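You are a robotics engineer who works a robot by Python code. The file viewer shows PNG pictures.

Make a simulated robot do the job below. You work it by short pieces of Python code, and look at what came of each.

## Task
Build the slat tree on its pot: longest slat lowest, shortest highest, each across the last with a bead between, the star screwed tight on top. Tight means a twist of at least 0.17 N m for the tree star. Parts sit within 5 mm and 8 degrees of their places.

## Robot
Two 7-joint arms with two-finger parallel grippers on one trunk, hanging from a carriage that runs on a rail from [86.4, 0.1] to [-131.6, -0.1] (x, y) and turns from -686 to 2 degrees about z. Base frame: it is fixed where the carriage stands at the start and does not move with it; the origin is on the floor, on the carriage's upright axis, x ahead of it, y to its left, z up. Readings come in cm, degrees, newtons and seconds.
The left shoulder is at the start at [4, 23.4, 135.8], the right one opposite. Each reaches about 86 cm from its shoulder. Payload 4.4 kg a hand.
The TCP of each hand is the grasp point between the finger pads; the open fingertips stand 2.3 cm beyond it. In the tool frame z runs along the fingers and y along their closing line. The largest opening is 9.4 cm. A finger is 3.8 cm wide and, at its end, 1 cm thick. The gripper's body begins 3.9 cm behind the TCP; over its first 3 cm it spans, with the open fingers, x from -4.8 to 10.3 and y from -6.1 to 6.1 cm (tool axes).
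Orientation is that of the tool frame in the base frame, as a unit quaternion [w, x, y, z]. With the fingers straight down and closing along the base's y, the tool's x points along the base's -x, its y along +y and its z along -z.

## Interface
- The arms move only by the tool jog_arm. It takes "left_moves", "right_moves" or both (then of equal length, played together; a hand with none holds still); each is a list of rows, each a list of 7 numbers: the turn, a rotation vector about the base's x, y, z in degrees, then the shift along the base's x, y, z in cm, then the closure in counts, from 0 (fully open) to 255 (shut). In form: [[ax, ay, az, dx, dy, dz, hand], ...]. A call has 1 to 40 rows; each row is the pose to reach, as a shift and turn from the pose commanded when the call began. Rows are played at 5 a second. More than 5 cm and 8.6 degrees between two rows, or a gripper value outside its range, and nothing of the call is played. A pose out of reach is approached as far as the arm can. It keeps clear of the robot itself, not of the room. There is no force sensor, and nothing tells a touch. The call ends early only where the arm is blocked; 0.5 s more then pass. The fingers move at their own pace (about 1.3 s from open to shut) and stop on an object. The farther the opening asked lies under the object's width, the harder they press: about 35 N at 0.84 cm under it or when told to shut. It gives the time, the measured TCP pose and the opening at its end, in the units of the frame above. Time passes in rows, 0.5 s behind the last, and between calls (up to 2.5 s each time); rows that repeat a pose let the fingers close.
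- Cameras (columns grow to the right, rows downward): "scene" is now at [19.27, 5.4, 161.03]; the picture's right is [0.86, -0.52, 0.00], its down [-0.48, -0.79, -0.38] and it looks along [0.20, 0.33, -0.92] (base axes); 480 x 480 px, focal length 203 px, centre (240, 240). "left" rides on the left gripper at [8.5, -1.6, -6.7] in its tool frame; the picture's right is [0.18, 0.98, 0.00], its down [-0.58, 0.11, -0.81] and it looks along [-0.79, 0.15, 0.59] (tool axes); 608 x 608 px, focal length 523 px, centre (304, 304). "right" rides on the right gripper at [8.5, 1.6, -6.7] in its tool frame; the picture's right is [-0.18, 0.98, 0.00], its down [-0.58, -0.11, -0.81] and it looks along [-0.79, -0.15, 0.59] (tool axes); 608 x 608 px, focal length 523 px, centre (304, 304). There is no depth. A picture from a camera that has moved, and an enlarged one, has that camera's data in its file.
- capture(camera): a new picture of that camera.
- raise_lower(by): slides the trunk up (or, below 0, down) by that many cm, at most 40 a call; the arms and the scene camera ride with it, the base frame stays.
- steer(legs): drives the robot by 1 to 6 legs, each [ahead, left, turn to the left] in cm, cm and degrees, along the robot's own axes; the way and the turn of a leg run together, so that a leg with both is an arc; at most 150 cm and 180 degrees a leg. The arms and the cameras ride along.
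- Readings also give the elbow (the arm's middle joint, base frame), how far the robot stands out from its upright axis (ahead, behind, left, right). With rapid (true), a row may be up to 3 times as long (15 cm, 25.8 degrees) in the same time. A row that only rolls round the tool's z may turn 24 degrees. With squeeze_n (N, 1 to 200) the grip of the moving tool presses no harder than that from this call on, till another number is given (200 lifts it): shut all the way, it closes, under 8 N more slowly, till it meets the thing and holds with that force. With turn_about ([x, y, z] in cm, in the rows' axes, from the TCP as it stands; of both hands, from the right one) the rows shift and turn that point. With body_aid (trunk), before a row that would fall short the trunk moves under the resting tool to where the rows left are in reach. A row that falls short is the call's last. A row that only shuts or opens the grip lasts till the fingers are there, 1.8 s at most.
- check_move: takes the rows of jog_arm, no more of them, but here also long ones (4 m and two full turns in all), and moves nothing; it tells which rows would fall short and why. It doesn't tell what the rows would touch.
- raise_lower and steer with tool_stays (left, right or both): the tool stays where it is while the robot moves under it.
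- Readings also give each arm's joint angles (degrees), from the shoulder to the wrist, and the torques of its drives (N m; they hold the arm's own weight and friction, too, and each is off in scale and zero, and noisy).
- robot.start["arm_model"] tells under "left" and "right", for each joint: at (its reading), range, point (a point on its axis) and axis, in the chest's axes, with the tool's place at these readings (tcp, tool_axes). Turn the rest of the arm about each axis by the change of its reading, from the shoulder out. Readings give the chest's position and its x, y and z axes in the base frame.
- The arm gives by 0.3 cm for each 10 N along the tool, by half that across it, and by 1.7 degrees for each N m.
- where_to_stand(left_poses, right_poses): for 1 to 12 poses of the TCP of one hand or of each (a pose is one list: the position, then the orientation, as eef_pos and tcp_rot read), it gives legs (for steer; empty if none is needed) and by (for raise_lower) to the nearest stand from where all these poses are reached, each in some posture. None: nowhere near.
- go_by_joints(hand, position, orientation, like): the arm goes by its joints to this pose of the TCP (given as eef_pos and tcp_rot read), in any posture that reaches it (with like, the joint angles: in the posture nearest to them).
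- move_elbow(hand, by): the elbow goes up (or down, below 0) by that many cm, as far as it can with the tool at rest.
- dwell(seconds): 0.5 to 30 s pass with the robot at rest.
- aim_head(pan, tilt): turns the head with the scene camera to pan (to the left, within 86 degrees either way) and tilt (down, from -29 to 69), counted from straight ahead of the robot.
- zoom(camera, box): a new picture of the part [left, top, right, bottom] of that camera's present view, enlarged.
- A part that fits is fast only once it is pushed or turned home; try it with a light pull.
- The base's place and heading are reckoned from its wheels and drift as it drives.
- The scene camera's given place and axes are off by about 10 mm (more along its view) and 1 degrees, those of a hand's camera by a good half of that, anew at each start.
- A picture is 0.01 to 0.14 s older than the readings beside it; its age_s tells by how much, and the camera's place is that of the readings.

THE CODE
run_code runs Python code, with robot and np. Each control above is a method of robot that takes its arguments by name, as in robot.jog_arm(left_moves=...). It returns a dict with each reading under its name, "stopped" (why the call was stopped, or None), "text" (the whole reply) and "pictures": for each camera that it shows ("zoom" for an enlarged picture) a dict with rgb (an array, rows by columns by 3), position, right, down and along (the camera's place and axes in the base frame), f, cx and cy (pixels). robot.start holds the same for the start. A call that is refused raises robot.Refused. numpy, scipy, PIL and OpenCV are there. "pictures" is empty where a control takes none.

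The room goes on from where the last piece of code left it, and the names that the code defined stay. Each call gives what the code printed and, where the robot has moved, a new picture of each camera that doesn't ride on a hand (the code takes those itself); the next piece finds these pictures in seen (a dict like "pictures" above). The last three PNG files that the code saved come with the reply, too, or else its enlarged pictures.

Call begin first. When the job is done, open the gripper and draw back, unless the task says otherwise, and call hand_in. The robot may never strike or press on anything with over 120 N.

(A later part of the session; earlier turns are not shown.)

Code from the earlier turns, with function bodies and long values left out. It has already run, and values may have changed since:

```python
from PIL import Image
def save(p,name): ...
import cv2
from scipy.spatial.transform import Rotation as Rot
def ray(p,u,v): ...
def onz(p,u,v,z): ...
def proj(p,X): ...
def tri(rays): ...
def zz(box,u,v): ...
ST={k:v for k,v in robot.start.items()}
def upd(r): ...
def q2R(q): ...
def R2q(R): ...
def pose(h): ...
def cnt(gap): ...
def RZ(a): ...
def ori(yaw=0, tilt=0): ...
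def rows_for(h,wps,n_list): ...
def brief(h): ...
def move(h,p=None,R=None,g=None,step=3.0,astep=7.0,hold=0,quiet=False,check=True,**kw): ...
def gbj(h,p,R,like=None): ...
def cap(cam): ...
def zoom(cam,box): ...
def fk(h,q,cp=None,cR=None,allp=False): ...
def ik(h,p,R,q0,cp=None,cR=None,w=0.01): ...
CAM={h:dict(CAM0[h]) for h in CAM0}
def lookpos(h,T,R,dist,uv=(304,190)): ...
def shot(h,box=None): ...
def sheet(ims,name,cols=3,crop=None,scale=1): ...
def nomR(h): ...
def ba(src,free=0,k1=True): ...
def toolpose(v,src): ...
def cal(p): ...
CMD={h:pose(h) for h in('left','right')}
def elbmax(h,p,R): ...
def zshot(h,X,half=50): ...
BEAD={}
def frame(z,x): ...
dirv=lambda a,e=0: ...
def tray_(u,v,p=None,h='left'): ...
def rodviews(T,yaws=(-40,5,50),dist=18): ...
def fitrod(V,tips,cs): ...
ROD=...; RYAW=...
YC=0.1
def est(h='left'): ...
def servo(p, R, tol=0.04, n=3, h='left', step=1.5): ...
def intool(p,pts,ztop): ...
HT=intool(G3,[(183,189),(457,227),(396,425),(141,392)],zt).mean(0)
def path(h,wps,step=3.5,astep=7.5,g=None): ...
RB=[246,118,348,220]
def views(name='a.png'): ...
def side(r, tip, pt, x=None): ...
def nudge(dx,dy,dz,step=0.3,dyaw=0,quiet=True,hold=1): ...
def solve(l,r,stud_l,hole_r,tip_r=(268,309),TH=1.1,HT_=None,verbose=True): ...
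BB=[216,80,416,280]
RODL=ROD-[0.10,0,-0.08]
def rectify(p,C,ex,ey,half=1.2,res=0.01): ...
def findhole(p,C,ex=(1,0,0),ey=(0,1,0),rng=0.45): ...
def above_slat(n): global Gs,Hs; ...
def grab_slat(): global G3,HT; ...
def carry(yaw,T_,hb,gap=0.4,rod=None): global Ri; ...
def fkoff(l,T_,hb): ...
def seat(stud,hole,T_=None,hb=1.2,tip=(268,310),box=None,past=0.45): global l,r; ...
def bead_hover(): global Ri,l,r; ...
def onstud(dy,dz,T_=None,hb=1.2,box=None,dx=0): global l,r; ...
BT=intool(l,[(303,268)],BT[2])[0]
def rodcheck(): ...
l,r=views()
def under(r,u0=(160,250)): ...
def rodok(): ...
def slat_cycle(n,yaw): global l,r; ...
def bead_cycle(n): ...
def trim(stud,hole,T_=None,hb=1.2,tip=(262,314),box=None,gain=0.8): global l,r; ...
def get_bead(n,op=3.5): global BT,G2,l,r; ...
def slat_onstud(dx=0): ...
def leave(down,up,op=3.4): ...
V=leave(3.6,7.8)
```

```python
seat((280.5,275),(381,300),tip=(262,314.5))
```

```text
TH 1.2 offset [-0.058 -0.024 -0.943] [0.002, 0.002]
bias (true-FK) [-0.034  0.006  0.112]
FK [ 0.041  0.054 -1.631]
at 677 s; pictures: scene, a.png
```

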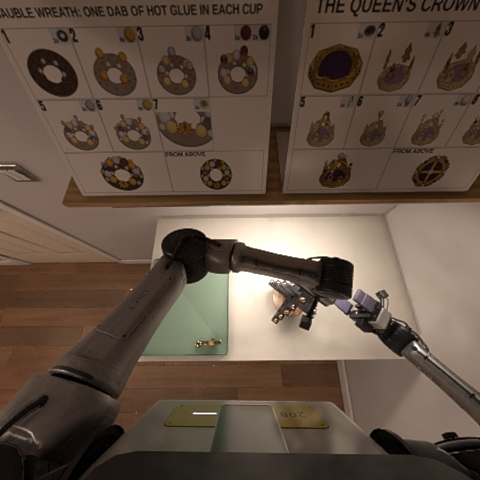

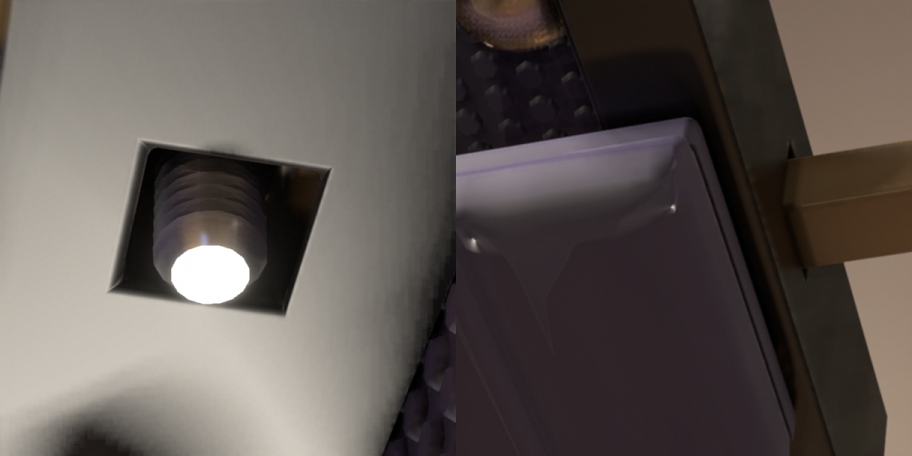

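```python
V=leave(2.85,6.6); sheet(V,'b.png',4,scale=0.5)
B=BEAD['A5']+[0,0.1,0]; Rg=ori(0); Pg=B-Rg.apply([-1.1,YC,0]); Pg[2]=88.92
path('left',[([34,21,103],Rg),([Pg[0]-1,Pg[1]+3,102],Rg),(Pg+[-0.5,0,6],Rg)],g=cnt(3.5))
servo(Pg+[0,0,2.3],Rg,0.08,2)
a=cal(shot('left')); print(proj(a,B))
s=zoom('scene',[170,300,250,380]); sheet([a,s],'a.png',2)
```

```text
left t=685.6 p=[ 45.94  18.14 106.06] err=[-0.06  0.14  0.06] rerr=[ 0.229 -0.229  0.   ] gap=3.47 elb=[19.39, 35.63, 129.0] q=[58.4, 9.3, -120.3, 123.4, 44.1, -82.2, 37.2]
left t=688.2 p=[26.49 12.29 94.82] err=[ 0.095 -0.16  -0.1  ] rerr=[ 0.229 -0.229  0.   ] gap=3.47 elb=[-1.29, 21.97, 125.95] q=[39.5, 42.4, -124.8, 121.8, 13.8, -68.1, 21.4]
servo 1 [-0.065  0.044 -0.024] [-0.268 -0.227  0.174]
[301.835 164.052]
at 690 s; pictures: scene, b.png, a.png
```

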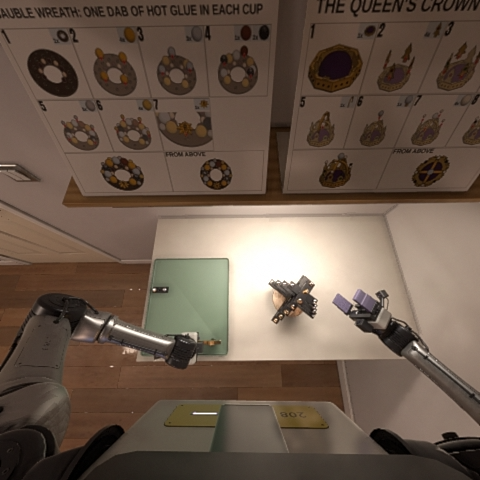

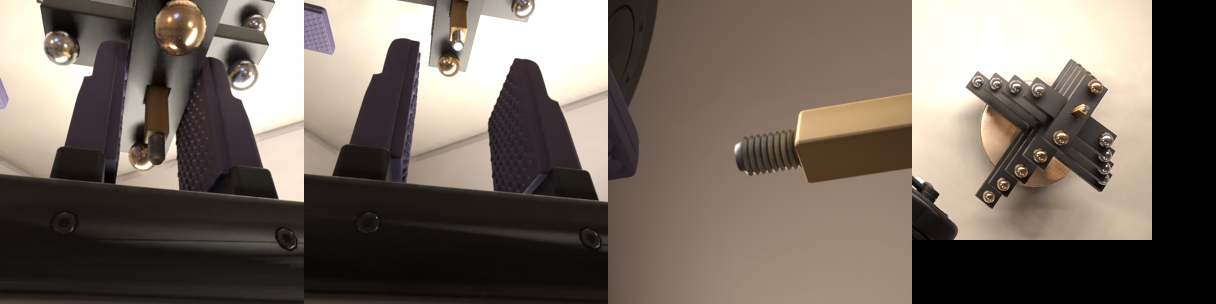

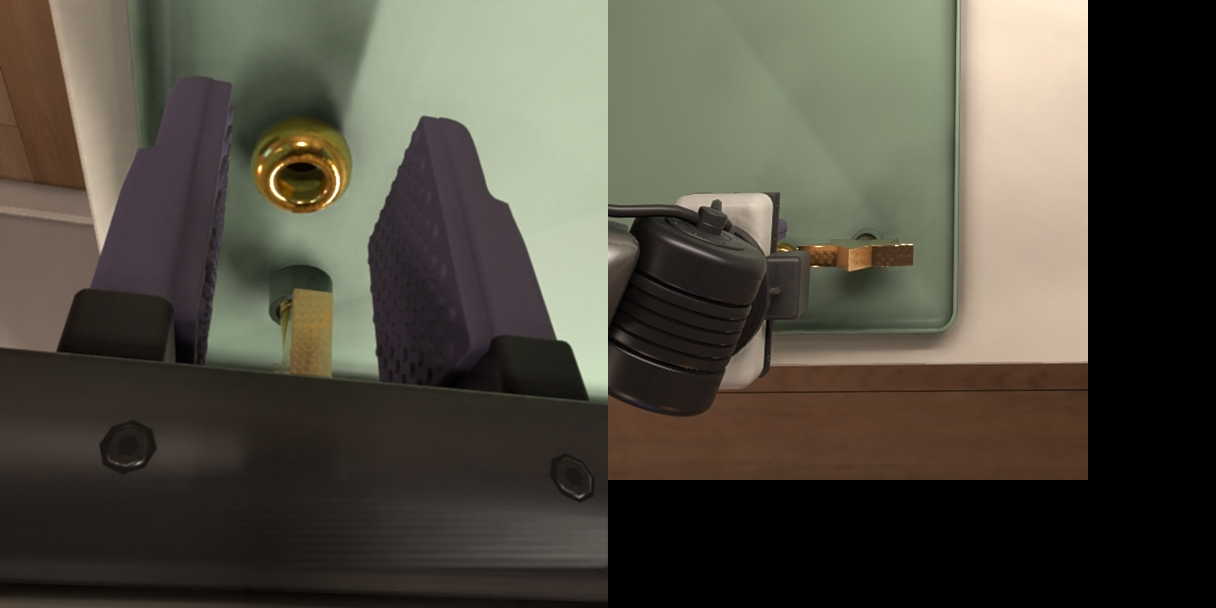

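```python
servo(Pg,Rg,0.05,1,step=0.6)
move('left',g=255,squeeze_n=15,hold=5); assert 2.2<ST['left_finger_gap']<2.7
BB2=[206,130,406,330]
G2=cal(shot('left',BB2)); zb=G2['TP'][0][2]-87.08
P_,R_=G2['TP']; BT=R_.inv().apply(B-P_); BT[1]=0.075; BT[2]=zb; print(BT, proj(G2,P_+R_.apply(BT)))
move('left',CMD['left'][0]+[-0.5,0,3],step=1,quiet=True)
move('left',CMD['left'][0]+[-0.5,1,6],step=2,quiet=True)
rodok(); bead_hover()
l=cal(shot('left',BB2)); sheet([G2,l,r],'a.png',2)
```

```text
servo 0 [-0.079  0.079  0.001] [ 0.238 -0.148  0.106]
left t=693.1 p=[26.78 12.53 88.85] err=[-0.065  0.044 -0.116] rerr=[-0.153  0.182  0.101] gap=2.41 elb=[1.67, 21.69, 123.49] q=[36.1, 37.6, -124.5, 109.6, 13.5, -61.5, 21.7]
[-1.142  0.075  1.849] [289.762 297.609]
rod (358, 392)
left t=698.9 p=[ 60.16  18.9  120.53] err=[ 0.16 -0.1   0.03] rerr=[-0.229 -0.115  0.229] gap=2.41 elb=[32.72, 36.12, 131.94] q=[61.3, -10.6, -97.1, 115.6, 63.9, -100.4, 36.6]
left t=700.8 p=[ 63.86  28.28 120.52] err=[ 0.059  0.124 -0.101] rerr=[-0.153  0.055  0.092] gap=2.41 elb=[32.57, 35.74, 132.2] q=[61.3, -10.6, -89.4, 99.9, 63.2, -100.2, 69.4]
servo 1 [-0.01  -0.029  0.021] [-0.253 -0.428  0.019]
FK [0.017 0.03  0.522]
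at 703 s; pictures: scene, a.png
```

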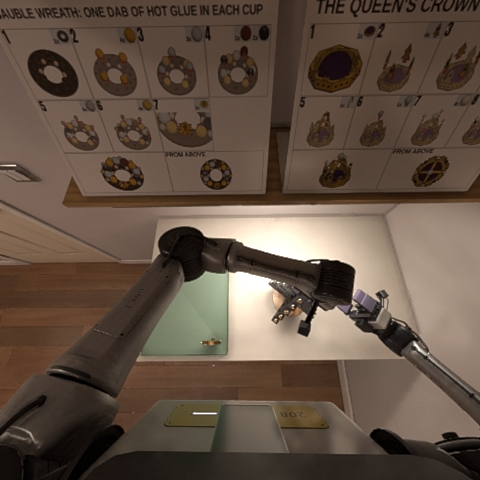

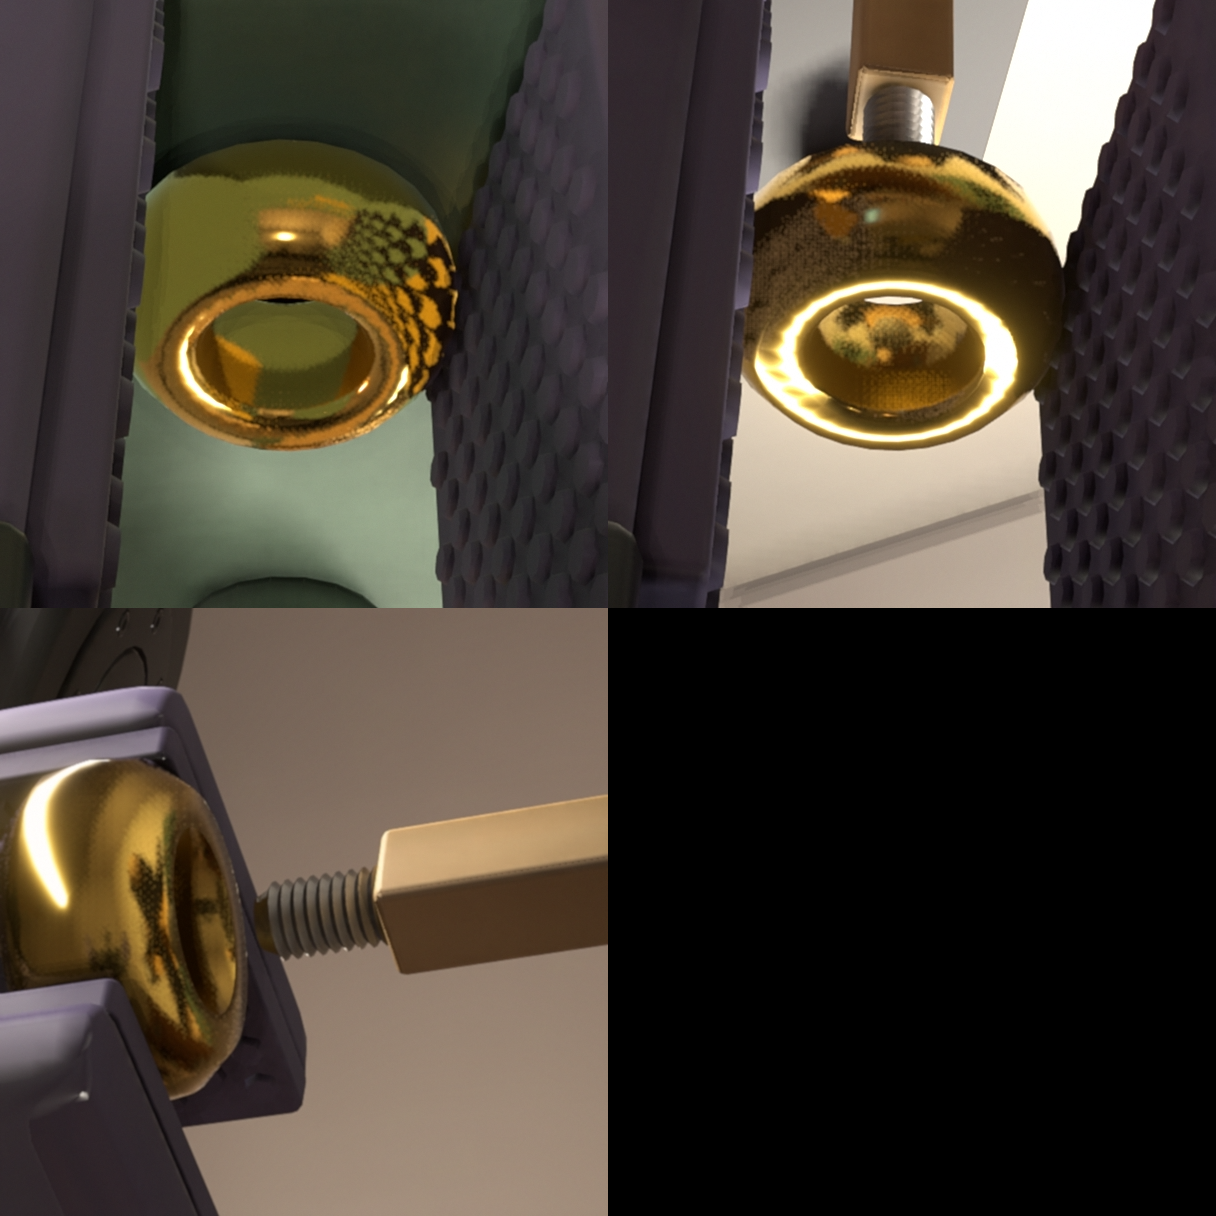

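```python
BT=intool(l,[(289,295)],BT[2])[0]; print(BT, side(r,(262,314),(206,317)))
onstud(-0.04,-1.38,BT,0.56,BB2)
```

```text
[-1.116  0.065  1.849] [0.    0.042 0.453]
FK [ 0.047 -0.069 -1.04 ]
at 705 s; pictures: scene, a.png
```

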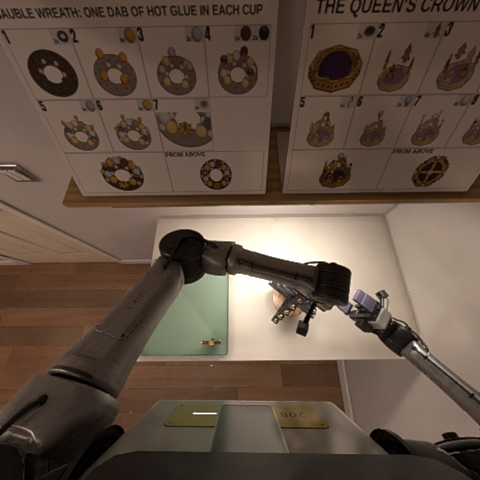

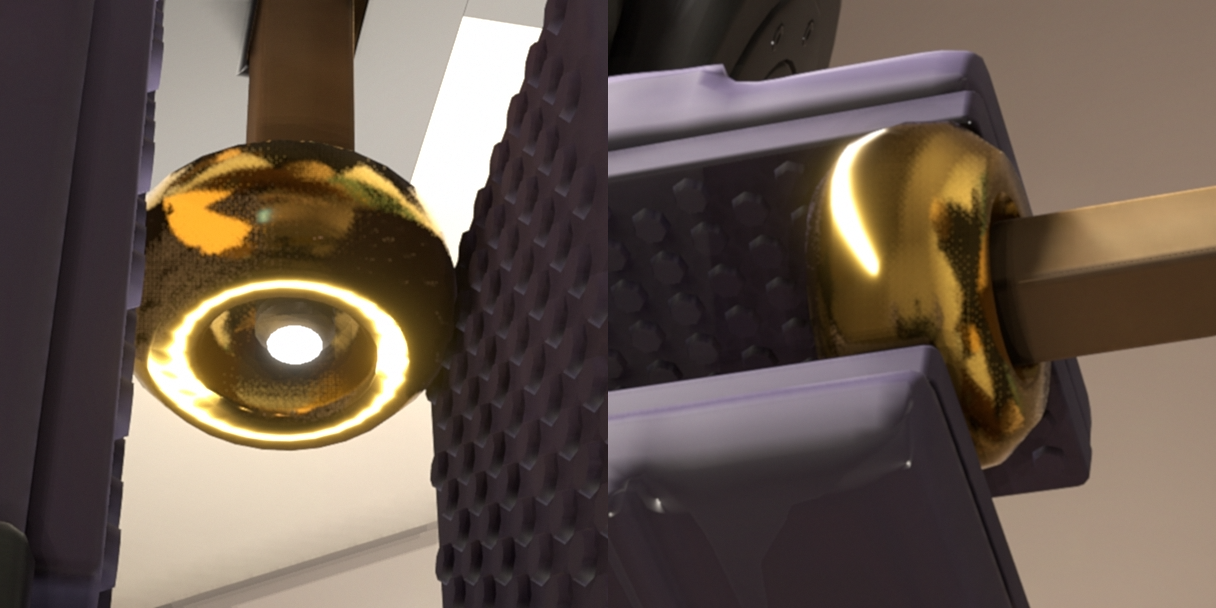

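```python
seat((294,344),(412,286),BT,0.56,tip=(263,314),box=BB2,past=0.7)
```

```text
TH 0.56 offset [ 0.1    0.061 -1.199] [0.039, 0.039]
bias (true-FK) [ 0.053  0.13  -0.159]
FK [-0.024 -0.135 -1.509]
at 706 s; pictures: scene, a.png
```

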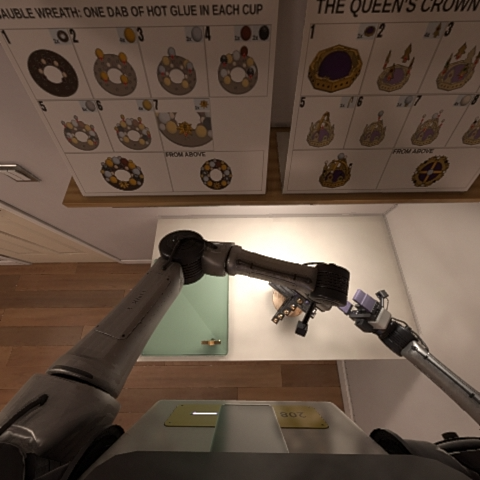

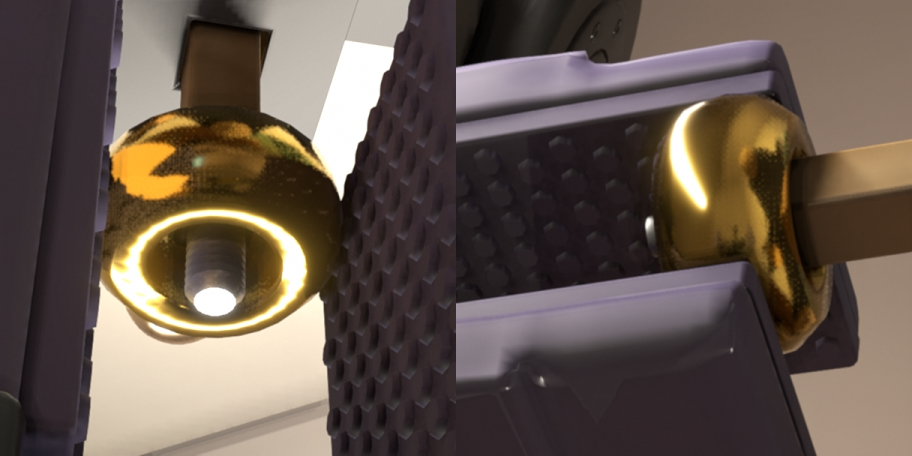

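```python
V=leave(1.45,5.3); sheet(V,'b.png',4,scale=0.5)
def rodok():
    p=shot('right',RB); t=REFS[255:350,255:385]; S=cv2.matchTemplate(p['rgb'][200:400,200:450].astype(np.uint8),t,cv2.TM_CCOEFF_NORMED); print('stud match',cv2.minMaxLoc(S)[1::2])
REFS=V[2]['rgb'].astype(np.uint8)
above_slat('L3'); grab_slat(); rodok(); carry(RYAW-90,HT,1.2)
l,r=views(); print('FK',fkoff(l,HT,1.2), under(r))
```

```text
left t=713.9 p=[ 45.79  18.06 105.98] err=[-0.21  0.06 -0.02] rerr=[-0.115  0.     0.   ] gap=3.42 elb=[18.97, 35.69, 128.94] q=[58.3, 9.5, -120.4, 123.2, 44.2, -81.9, 36.8]
left t=717.0 p=[ 8.7  33.71 93.56] err=[ 0.163  0.002 -0.04 ] rerr=[-0.115 -0.114 -0.158] gap=3.81 elb=[-7.24, 24.25, 136.91] q=[60.4, 56.0, -124.3, 96.8, 52.9, -37.7, -24.6]
L3 [10.257 33.623 87.6  ] [ 0.22  -0.085  0.   ] (np.float64(0.96), np.float64(0.95), 1.8)
servo 1 [-0.062 -0.076 -0.057] [-0.027 -0.065 -0.15 ]
servo 0 [ 0.072 -0.09   0.074] [-0.011 -0.113 -0.167]
left t=722.2 p=[10.74 33.52 89.12] err=[0.029 0.085 0.177] rerr=[-0.    -0.115 -0.158] gap=2.54 elb=[-4.63, 25.28, 132.75] q=[54.2, 49.6, -122.6, 89.3, 50.3, -35.2, -21.2]
HT [0.505 0.06  1.393] (np.float64(0.97), np.float64(0.96), 1.66)
stud match (0.8320151567459106, (54, 53))
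left t=728.0 p=[ 59.98  19.07 120.45] err=[-0.02  0.07 -0.05] rerr=[-0.115 -0.229  0.   ] gap=2.54 elb=[32.26, 36.21, 133.0] q=[62.7, -10.5, -98.1, 115.7, 64.5, -99.0, 36.9]
left t=729.9 p=[ 64.91  28.66 120.87] err=[0.099 0.013 0.166] rerr=[ 0.108 -0.039  0.264] gap=2.54 elb=[33.05, 38.17, 137.68] q=[71.4, -12.3, -96.7, 97.9, 71.6, -90.1, -17.1]
servo 1 [0.037 0.039 0.003] [-0.245  0.001 -0.058]
FK [0.038 0.028 0.401] ((np.float64(207.5), np.float64(319.5)), 1.3309887647628784)
at 732 s; pictures: scene, b.png, a.png
```

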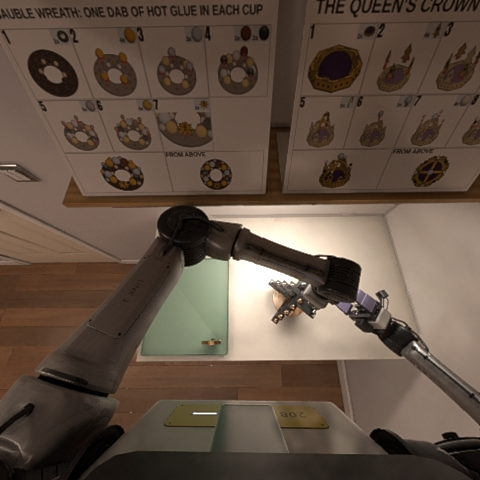

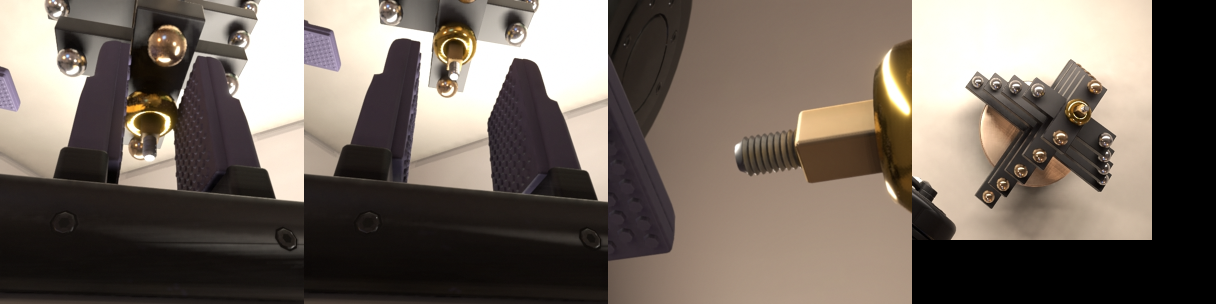

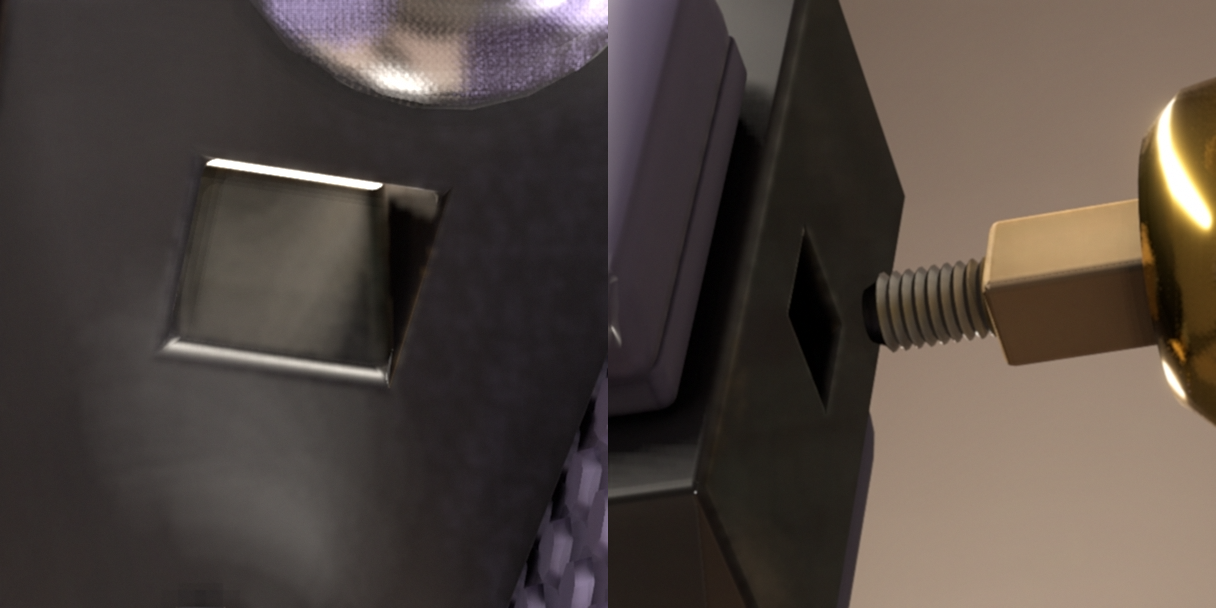

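```python
HT[1]=0.08
slat_onstud(0.12)
```

```text
(np.float64(207.5), np.float64(319.5)) 1.33 [0.    0.021 0.444]
FK [ 0.073  0.01  -0.946]
at 734 s; pictures: scene, a.png
```

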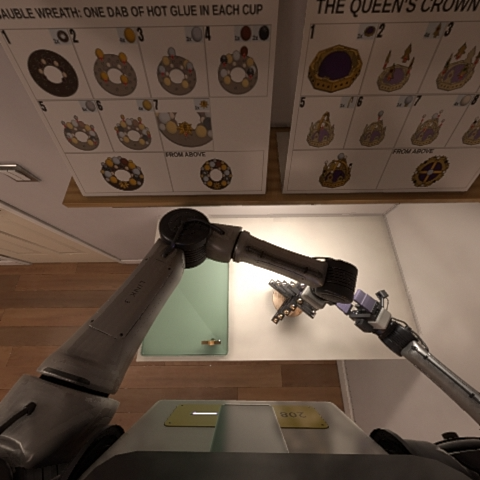

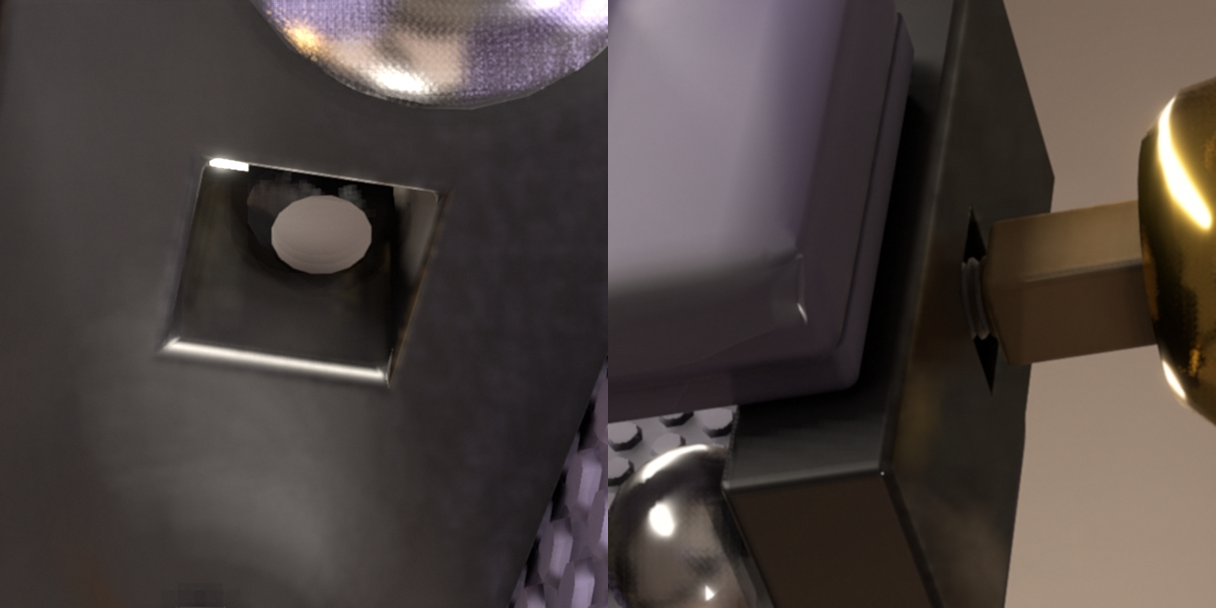

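```python
print(intool(l,[(196,150),(452,188),(389,386),(157,355)],HT[2]).mean(0))
seat((321.5,234.5),(374,299.5),tip=(262,314))
```

```text
[0.525 0.061 1.393]
TH 1.2 offset [-0.096 -0.028 -0.873] [0.013, 0.013]
bias (true-FK) [-0.169 -0.038  0.073]
FK [ 0.164 -0.054 -1.585]
at 736 s; pictures: scene, a.png
```

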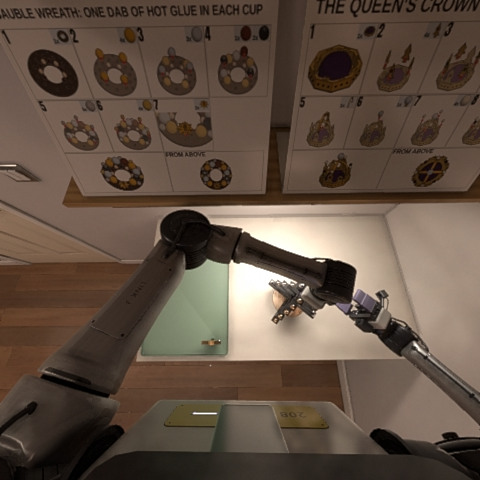

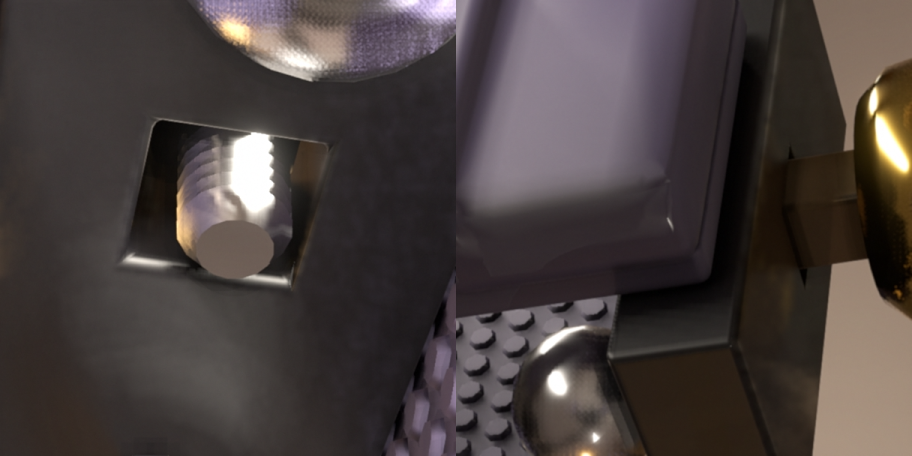

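```python
V=leave(0.58,4.5,op=3.3); sheet(V,'b.png',4,scale=0.5)
STAR=np.array([33.61,13.48,91.3])
move('left',[36,14,106],ori(60),g=0,quiet=True)
R=ori(90,-12); p=lookpos('left',STAR-[0,0,1],R,19,(304,200)); print(p)
move('left',p+[0,0,5],R,quiet=True); move('left',p,R,hold=2); a=cal(shot('left',[150,40,460,350]))
Image.fromarray(a['rgb'][::-1,::-1]).save('a.png'); SV=[a]
```

```text
left t=742.5 p=[ 46.    17.87 106.12] err=[ 0.   -0.13  0.12] rerr=[ 0.229 -0.229  0.115] gap=3.26 elb=[18.78, 35.14, 128.46] q=[57.5, 9.8, -119.5, 123.6, 43.7, -83.0, 36.6]
[34.474  6.592 96.529]
left t=747.2 p=[34.64  6.44 96.61] err=[ 0.166 -0.152  0.081] rerr=[-0.063 -0.242 -0.025] gap=9.39 elb=[5.03, 15.08, 118.32] q=[20.6, 32.0, -115.9, 122.5, -5.3, -89.8, 112.8]
at 747 s; pictures: scene, b.png, a.png
```

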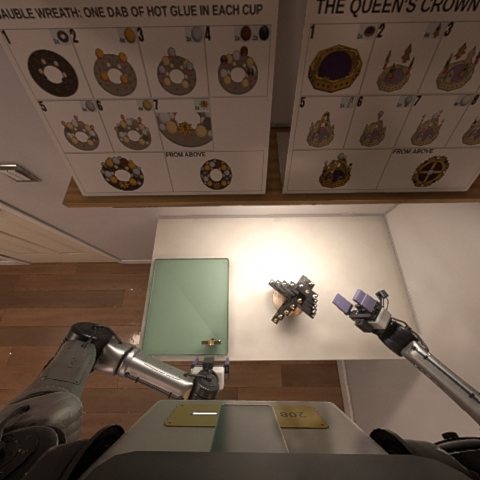

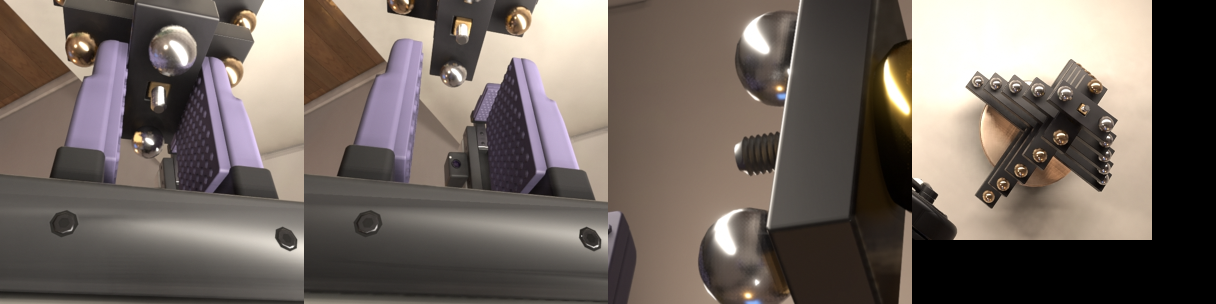

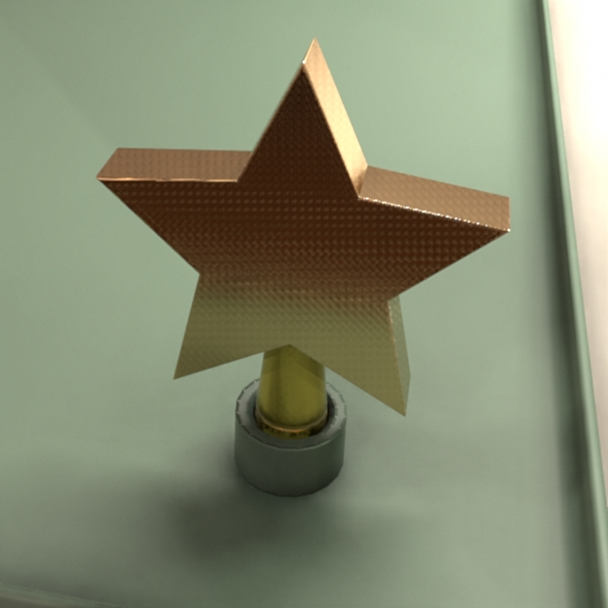

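```python
def ony(p,u,v,y):
    o,d=ray(p,u,v); return o+d*(y-o[1])/d[1]
pts=dict(top=(303,64),L=(97,179),R=(510,231),LL=(174,379),LR=(406,416),inner=(290,345))
SP={k:ony(SV[0],608-u,608-v,12.89) for k,(u,v) in pts.items()}; print(SP)
print('socket foot',onz(SV[0],608-288,608-495,86.4),'stem dia',np.linalg.norm(ony(SV[0],608-257,608-415,13.48)-ony(SV[0],608-328,608-420,13.48)))
move('left',CMD['left'][0]+[0,0,7],ori(80,0),g=cnt(3.2),quiet=True)
move('left',[31,13.5,102],ori(0),hold=2); a=cal(shot('left')); 
move('left',[33.3,13.55,97.5],ori(0),hold=2); b=cal(shot('left'))
sheet([a,b],'a.png',2,(0,0,608,400)); SV+=[a,b]; print(proj(a,[33.61,13.48,95.05]),proj(b,[33.61,13.48,95.05]))
```

```text
{'top': array([33.605, 12.89 , 95.152]), 'L': array([30.077, 12.89 , 92.574]), 'R': array([37.172, 12.89 , 92.579]), 'LL': array([31.418, 12.89 , 88.436]), 'LR': array([35.81, 12.89, 88.4 ]), 'inner': array([33.603, 12.89 , 89.62 ])}
socket foot [33.757 12.506 86.4  ] stem dia 1.4125471079002527
left t=751.9 p=[ 31.09  13.48 101.96] err=[ 0.09 -0.02 -0.04] rerr=[-0.115  0.     0.   ] gap=3.18 elb=[2.92, 27.39, 127.17] q=[48.4, 35.3, -126.7, 132.7, 22.3, -79.2, 28.2]
left t=752.8 p=[33.43 13.5  97.5 ] err=[ 0.13 -0.05  0.  ] rerr=[-0.115  0.     0.115] gap=3.18 elb=[5.61, 26.83, 124.71] q=[44.4, 30.4, -125.4, 123.4, 22.0, -75.8, 27.7]
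[290.324 139.687] [300.78  176.428]
at 753 s; pictures: scene, a.png
```

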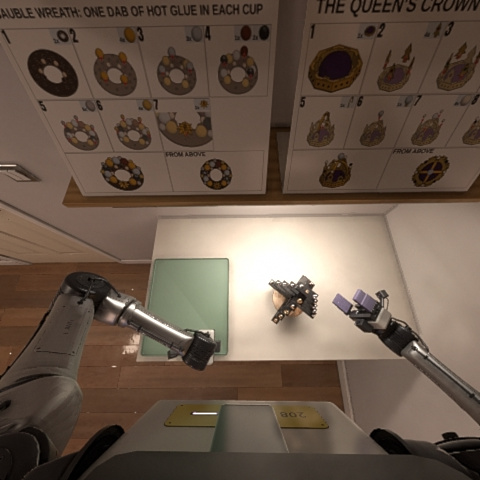

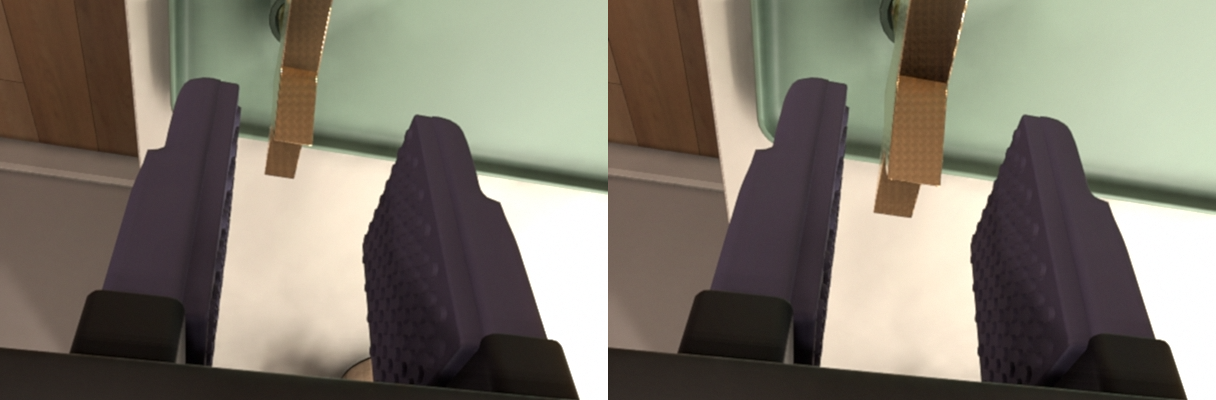

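```python
Xt=tri([ray(SV[1],293.5,143),ray(SV[2],307,183),ray(SV[0],608-309,608-51)]); print(Xt)
Rg=ori(-0.3); Pg=np.array([33.61,Xt[0][1]-0.07,91.95])
servo(Pg+[0,0,2.5],Rg,0.06,2); servo(Pg,Rg,0.05,2,step=0.8)
a=cal(shot('left'))
move('left',g=255,squeeze_n=30,hold=6); b=cal(shot('left'))
P_,R_=b['TP']; ST_=R_.inv().apply(np.array([33.61,Xt[0][1],86.4])-P_); print('stem foot in tool',ST_)
move('left',CMD['left'][0]+[0,0,2.5],step=0.4); c=cal(shot('left'))
sheet([a,b,c],'a.png',2,(0,0,608,400))
```

```text
(array([33.63 , 13.595, 95.14 ]), [0.015, 0.056, 0.061])
servo 1 [-0.006 -0.032 -0.021] [-0.025  0.042 -0.023]
servo 1 [ 0.049  0.057 -0.02 ] [-0.049  0.002 -0.054]
left t=758.2 p=[33.68 13.54 91.97] err=[ 0.13  -0.029  0.059] rerr=[-0.105  0.045 -0.03 ] gap=1.19 elb=[7.11, 25.88, 122.84] q=[41.0, 28.0, -126.1, 112.7, 20.3, -68.7, 26.2]
stem foot in tool [0.048 0.019 5.527]
left t=759.9 p=[33.58 13.56 94.38] err=[ 0.03  -0.009 -0.031] rerr=[-0.219  0.16   0.085] gap=1.19 elb=[6.28, 25.86, 123.59] q=[42.3, 29.2, -125.6, 117.5, 20.9, -72.0, 26.5]
at 760 s; pictures: scene, a.png
```

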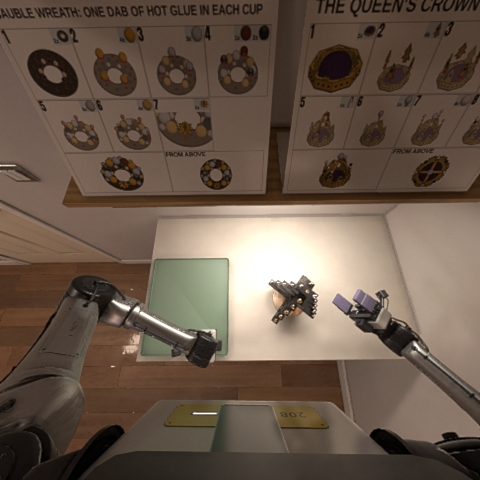

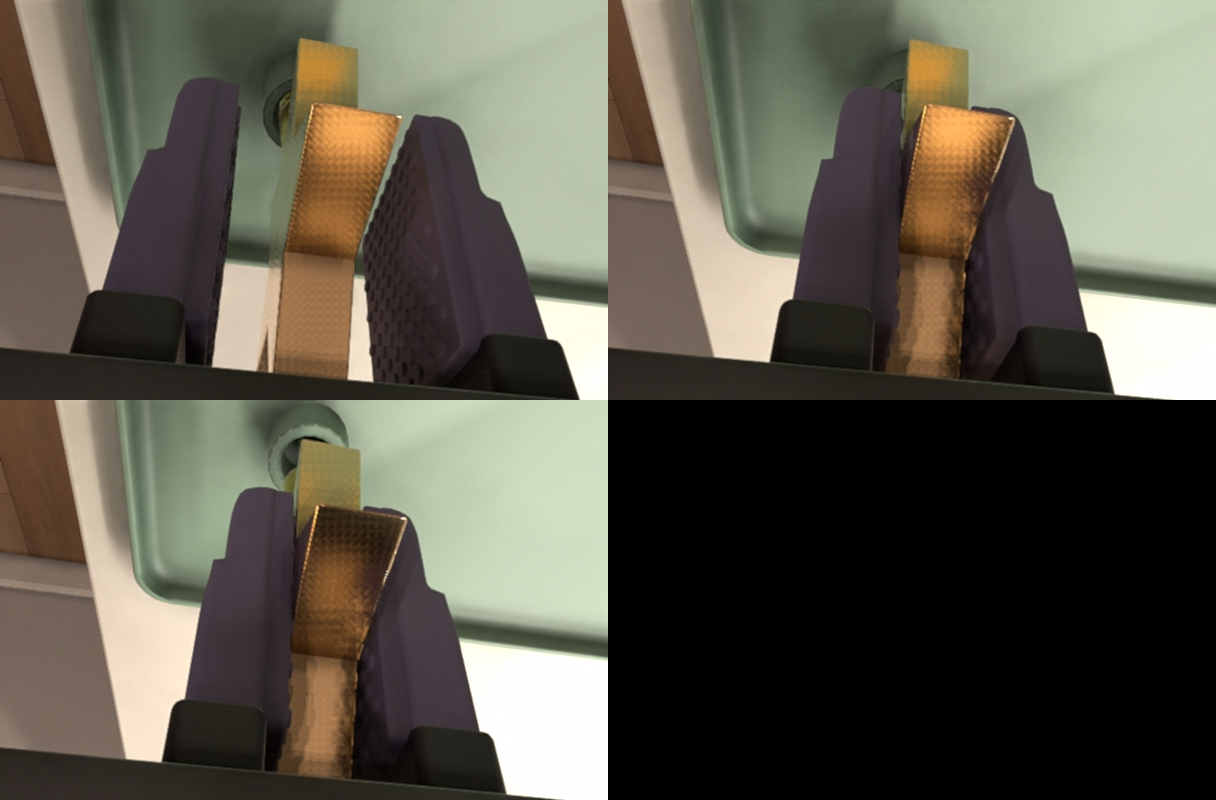

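```python
ST_=np.array([0.05,0.075,5.53])
path('left',[([33.6,14,104],ori(0)),([46,16,110],ori(0)),([57,17,117],ori(0)),([60,20,123],ori(10))])
Ri=ori(RYAW); Pi=RODL+[0,0,0.5]-Ri.apply(ST_); print(Pi)
path('left',[(Pi+[0,0,1.2],Ri)])
servo(Pi,Ri,0.06,2,step=0.6)
RB2=[230,118,332,220]
r=cal(shot('right',RB2)); l=cal(shot('left')); print(fkoff(l,ST_,0)); sheet([shot('right'),r],'a.png',2)
```

```text
left t=763.2 p=[ 60.01  19.9  123.16] err=[ 0.01 -0.1   0.16] rerr=[ 0.02  -0.228 -0.358] gap=1.19 elb=[32.35, 37.39, 134.7] q=[65.8, -10.7, -95.2, 116.5, 68.3, -99.8, 47.0]
[ 64.549  29.006 121.742]
left t=765.0 p=[ 64.54  29.07 122.92] err=[-0.009  0.064 -0.022] rerr=[-0.104 -0.049  0.196] gap=1.19 elb=[32.76, 37.64, 135.77] q=[67.1, -11.5, -90.0, 99.2, 68.5, -97.8, 70.7]
servo 1 [-0.075 -0.007 -0.007] [-0.015 -0.05   0.09 ]
[-0.07  -0.008  0.492]
at 766 s; pictures: scene, a.png
```

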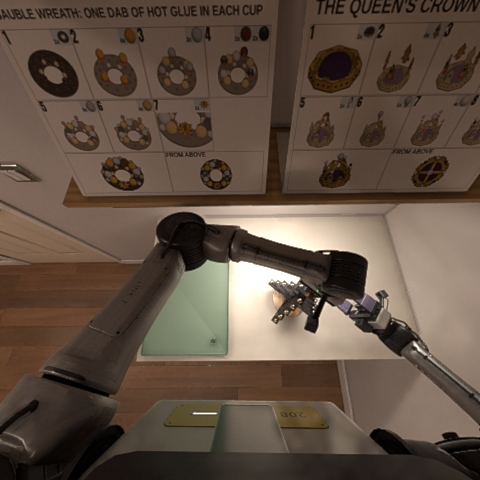

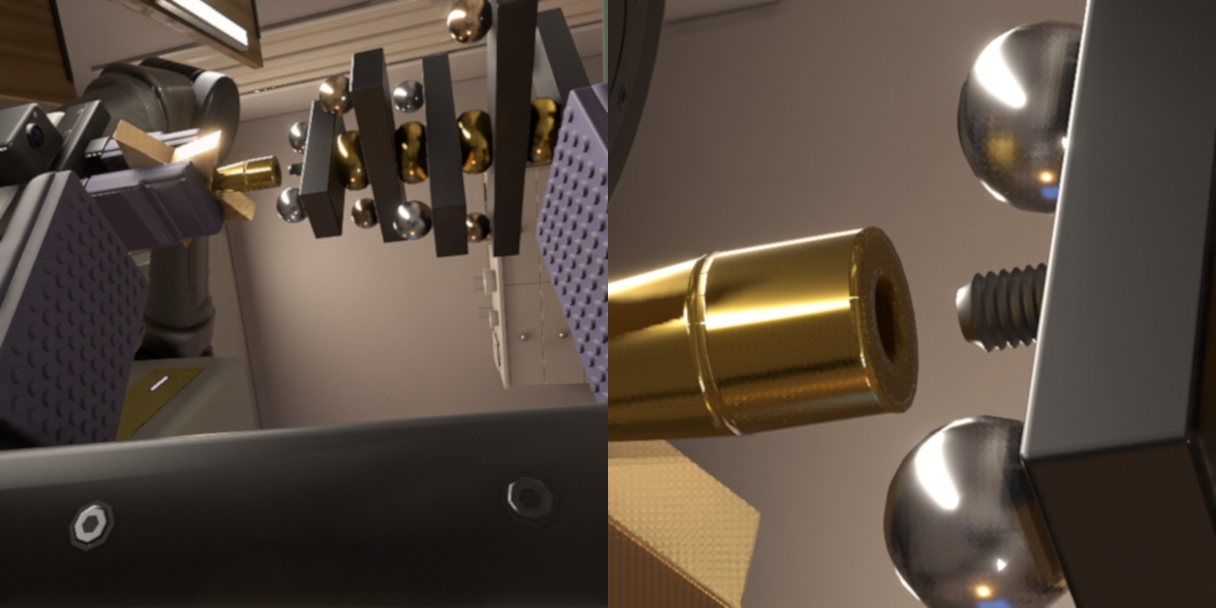

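```python
r1=r; print(side(r1,(358,314),(282,319)))
RS2=RZ(38)*Rot.from_rotvec(np.radians(-4)*np.array([0,1,0]))*frame(dirv(140),dirv(50))
p=lookpos('right',ROD,RS2,26,(295,170)); cam=p+RS2.apply(CAM['right']['t']); print(p,cam)
q,e=ik('right',p,RS2,ST['right_joint angles']); print(q.round(0),e,fk('right',q,allp=True)[2][[3,5]])
move('right',p,RS2,step=2,astep=5,hold=2)
RB3=[246,118,348,220]
r2=cal(shot('right',RB3)); sheet([shot('right'),r2],'a.png',2)
```

```text
[0.    0.05  0.617]
[ 78.318  36.36  114.87 ] [ 85.341  44.557 114.02 ]
[  4.  61. -34.  92. -27.  71. -27.] 0.02696981982778681 [[100.889   7.286 130.491]
 [ 94.484  35.75  115.739]]
right t=768.5 p=[ 78.39  36.27 114.92] err=[ 0.072 -0.09   0.05 ] rerr=[ 0.236  0.011 -0.058] gap=9.4 elb=[101.67, 7.55, 131.27] q=[6.7, 62.8, -38.0, 91.8, -24.6, 69.6, -29.3]
at 769 s; pictures: scene, a.png
```

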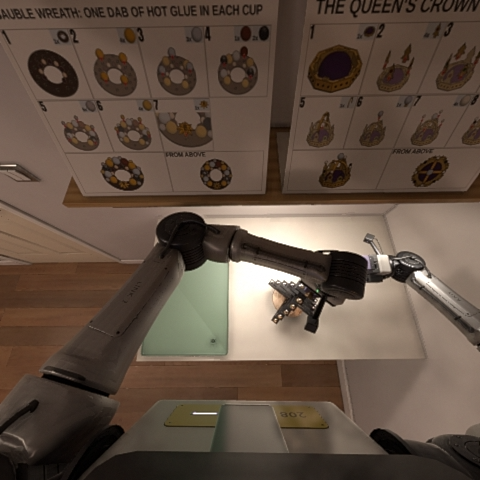

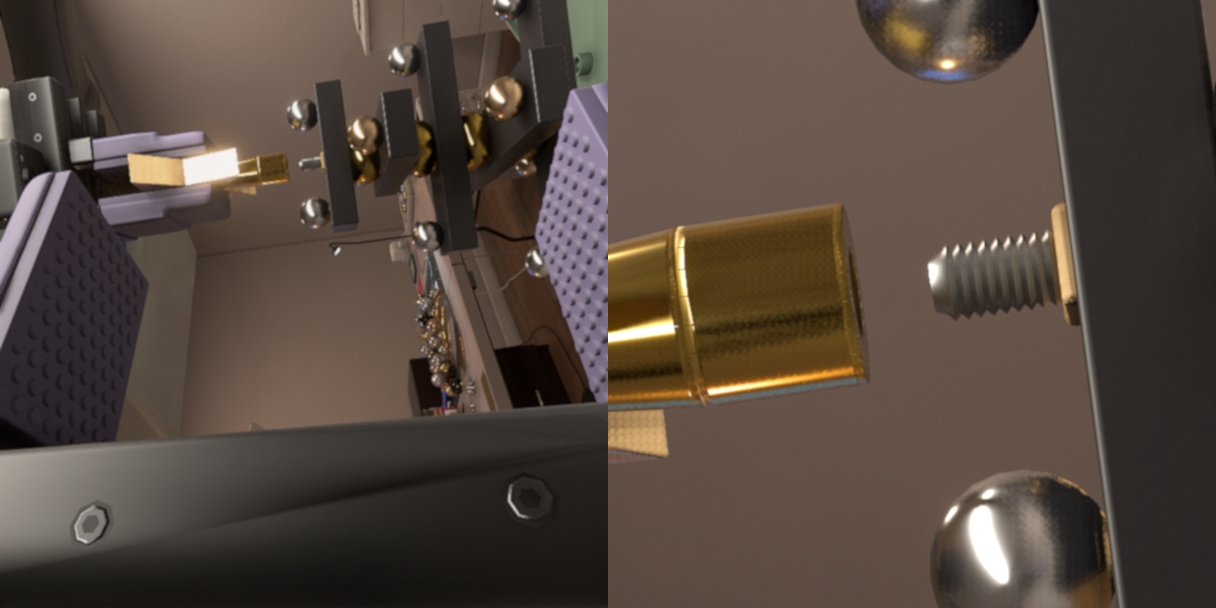

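```python
def relray(r,tip,pt):
    o,d0=ray(r,*tip); _,d1=ray(r,*pt); A=o+d0*((ROD-o)@d0); return o-A,d1
X,e=tri([relray(r1,(358,314),(282,319)),relray(r2,(324,285),(246,293))]); print(X,e)
def tq(n=8):
    T=[]
    for i in range(n): upd(robot.dwell(seconds=0.5)); T.append(ST['left_joint torques'])
    T=np.array(T); return T.mean(0).round(3),T.std(0).round(3)
print(tq(10))
nudge(-X[0],-X[1]*0.8,-0.3)
r=cal(shot('right',RB3)); save(r,'a.png'); print(brief('left'), fkoff(cal(shot('left')),ST_,0)); print(ST['text'][-420:])
```

```text
[0.015 0.048 0.623] [0.008, 0.008]
(array([11.028, -3.339, 12.808,  3.282,  0.007, -0.006, -0.021]), array([0.213, 0.347, 0.211, 0.29 , 0.048, 0.054, 0.038]))
left t=774.3 p=[ 64.43  29.01 121.58] err=[-0.031  0.11   0.158] rerr=[-0.055 -0.153  0.092] gap=1.19 elb=[32.94, 37.31, 134.94] q=[66.0, -11.3, -91.3, 98.6, 67.2, -96.7, 70.2] [-0.079  0.003  0.294]
t torques: [10.44, 18.84, 6.96, 2.68, 0.47, 0.55, -0.08]
right_elbow: [101.54, 7.91, 131.48]
left joints allow a turn about the tool's z of: [240.0, -110.0]
trunk travel left (down, up): [-71.5, 5.5]
robot x, y, heading: [45.34, 0.18, 89.3]
stands out: [48.2, 9.4, 30.2, 63.5]
chest position: [45.33, 0.07, 149.77]
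chest axes: [[0.0156, 0.9999, 0.0], [-0.9999, 0.0156, 0.0], [0.0, 0.0, 1.0]]
head pan, tilt: [-0.1, 68.8]
at 774 s; pictures: scene, a.png
```

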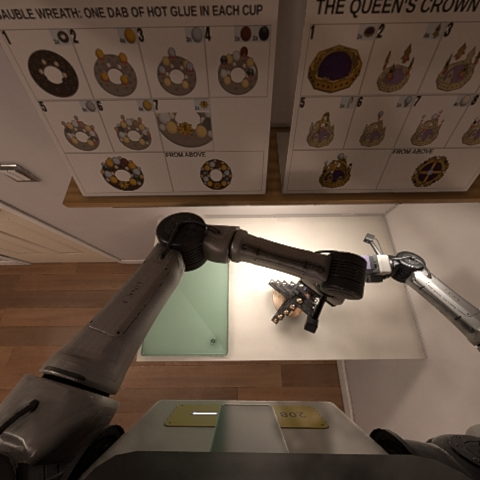

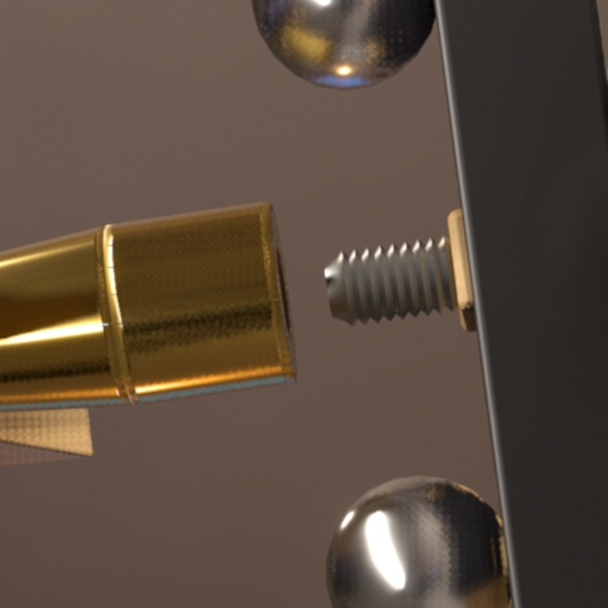

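```python
nudge(0.03,-0.045,-0.3); ims=[]
for dz in(0,-0.15,-0.12,-0.12):
    if dz: nudge(0,0,dz,step=0.1)
    ims.append(shot('right',RB3)); print(CMD['left'][0][2].round(2),fkoff(cal(shot('left')),ST_,0),tq(3)[0])
sheet(ims,'a.png',2,(100,130,608,470))
```

```text
121.12 [-0.036  0.016 -0.112] [11.133 -3.75  12.463  3.067  0.007  0.01  -0.03 ]
120.97 [-0.029 -0.073 -0.264] [11.09  -3.817 12.637  3.01   0.04   0.023 -0.013]
120.85 [-0.057 -0.116 -0.316] [10.95  -3.583 12.77   3.6    0.093  0.017  0.02 ]
120.73 [-0.073 -0.064 -0.611] [10.97  -4.19  12.997  3.677  0.173  0.05   0.023]
at 783 s; pictures: scene, a.png
```

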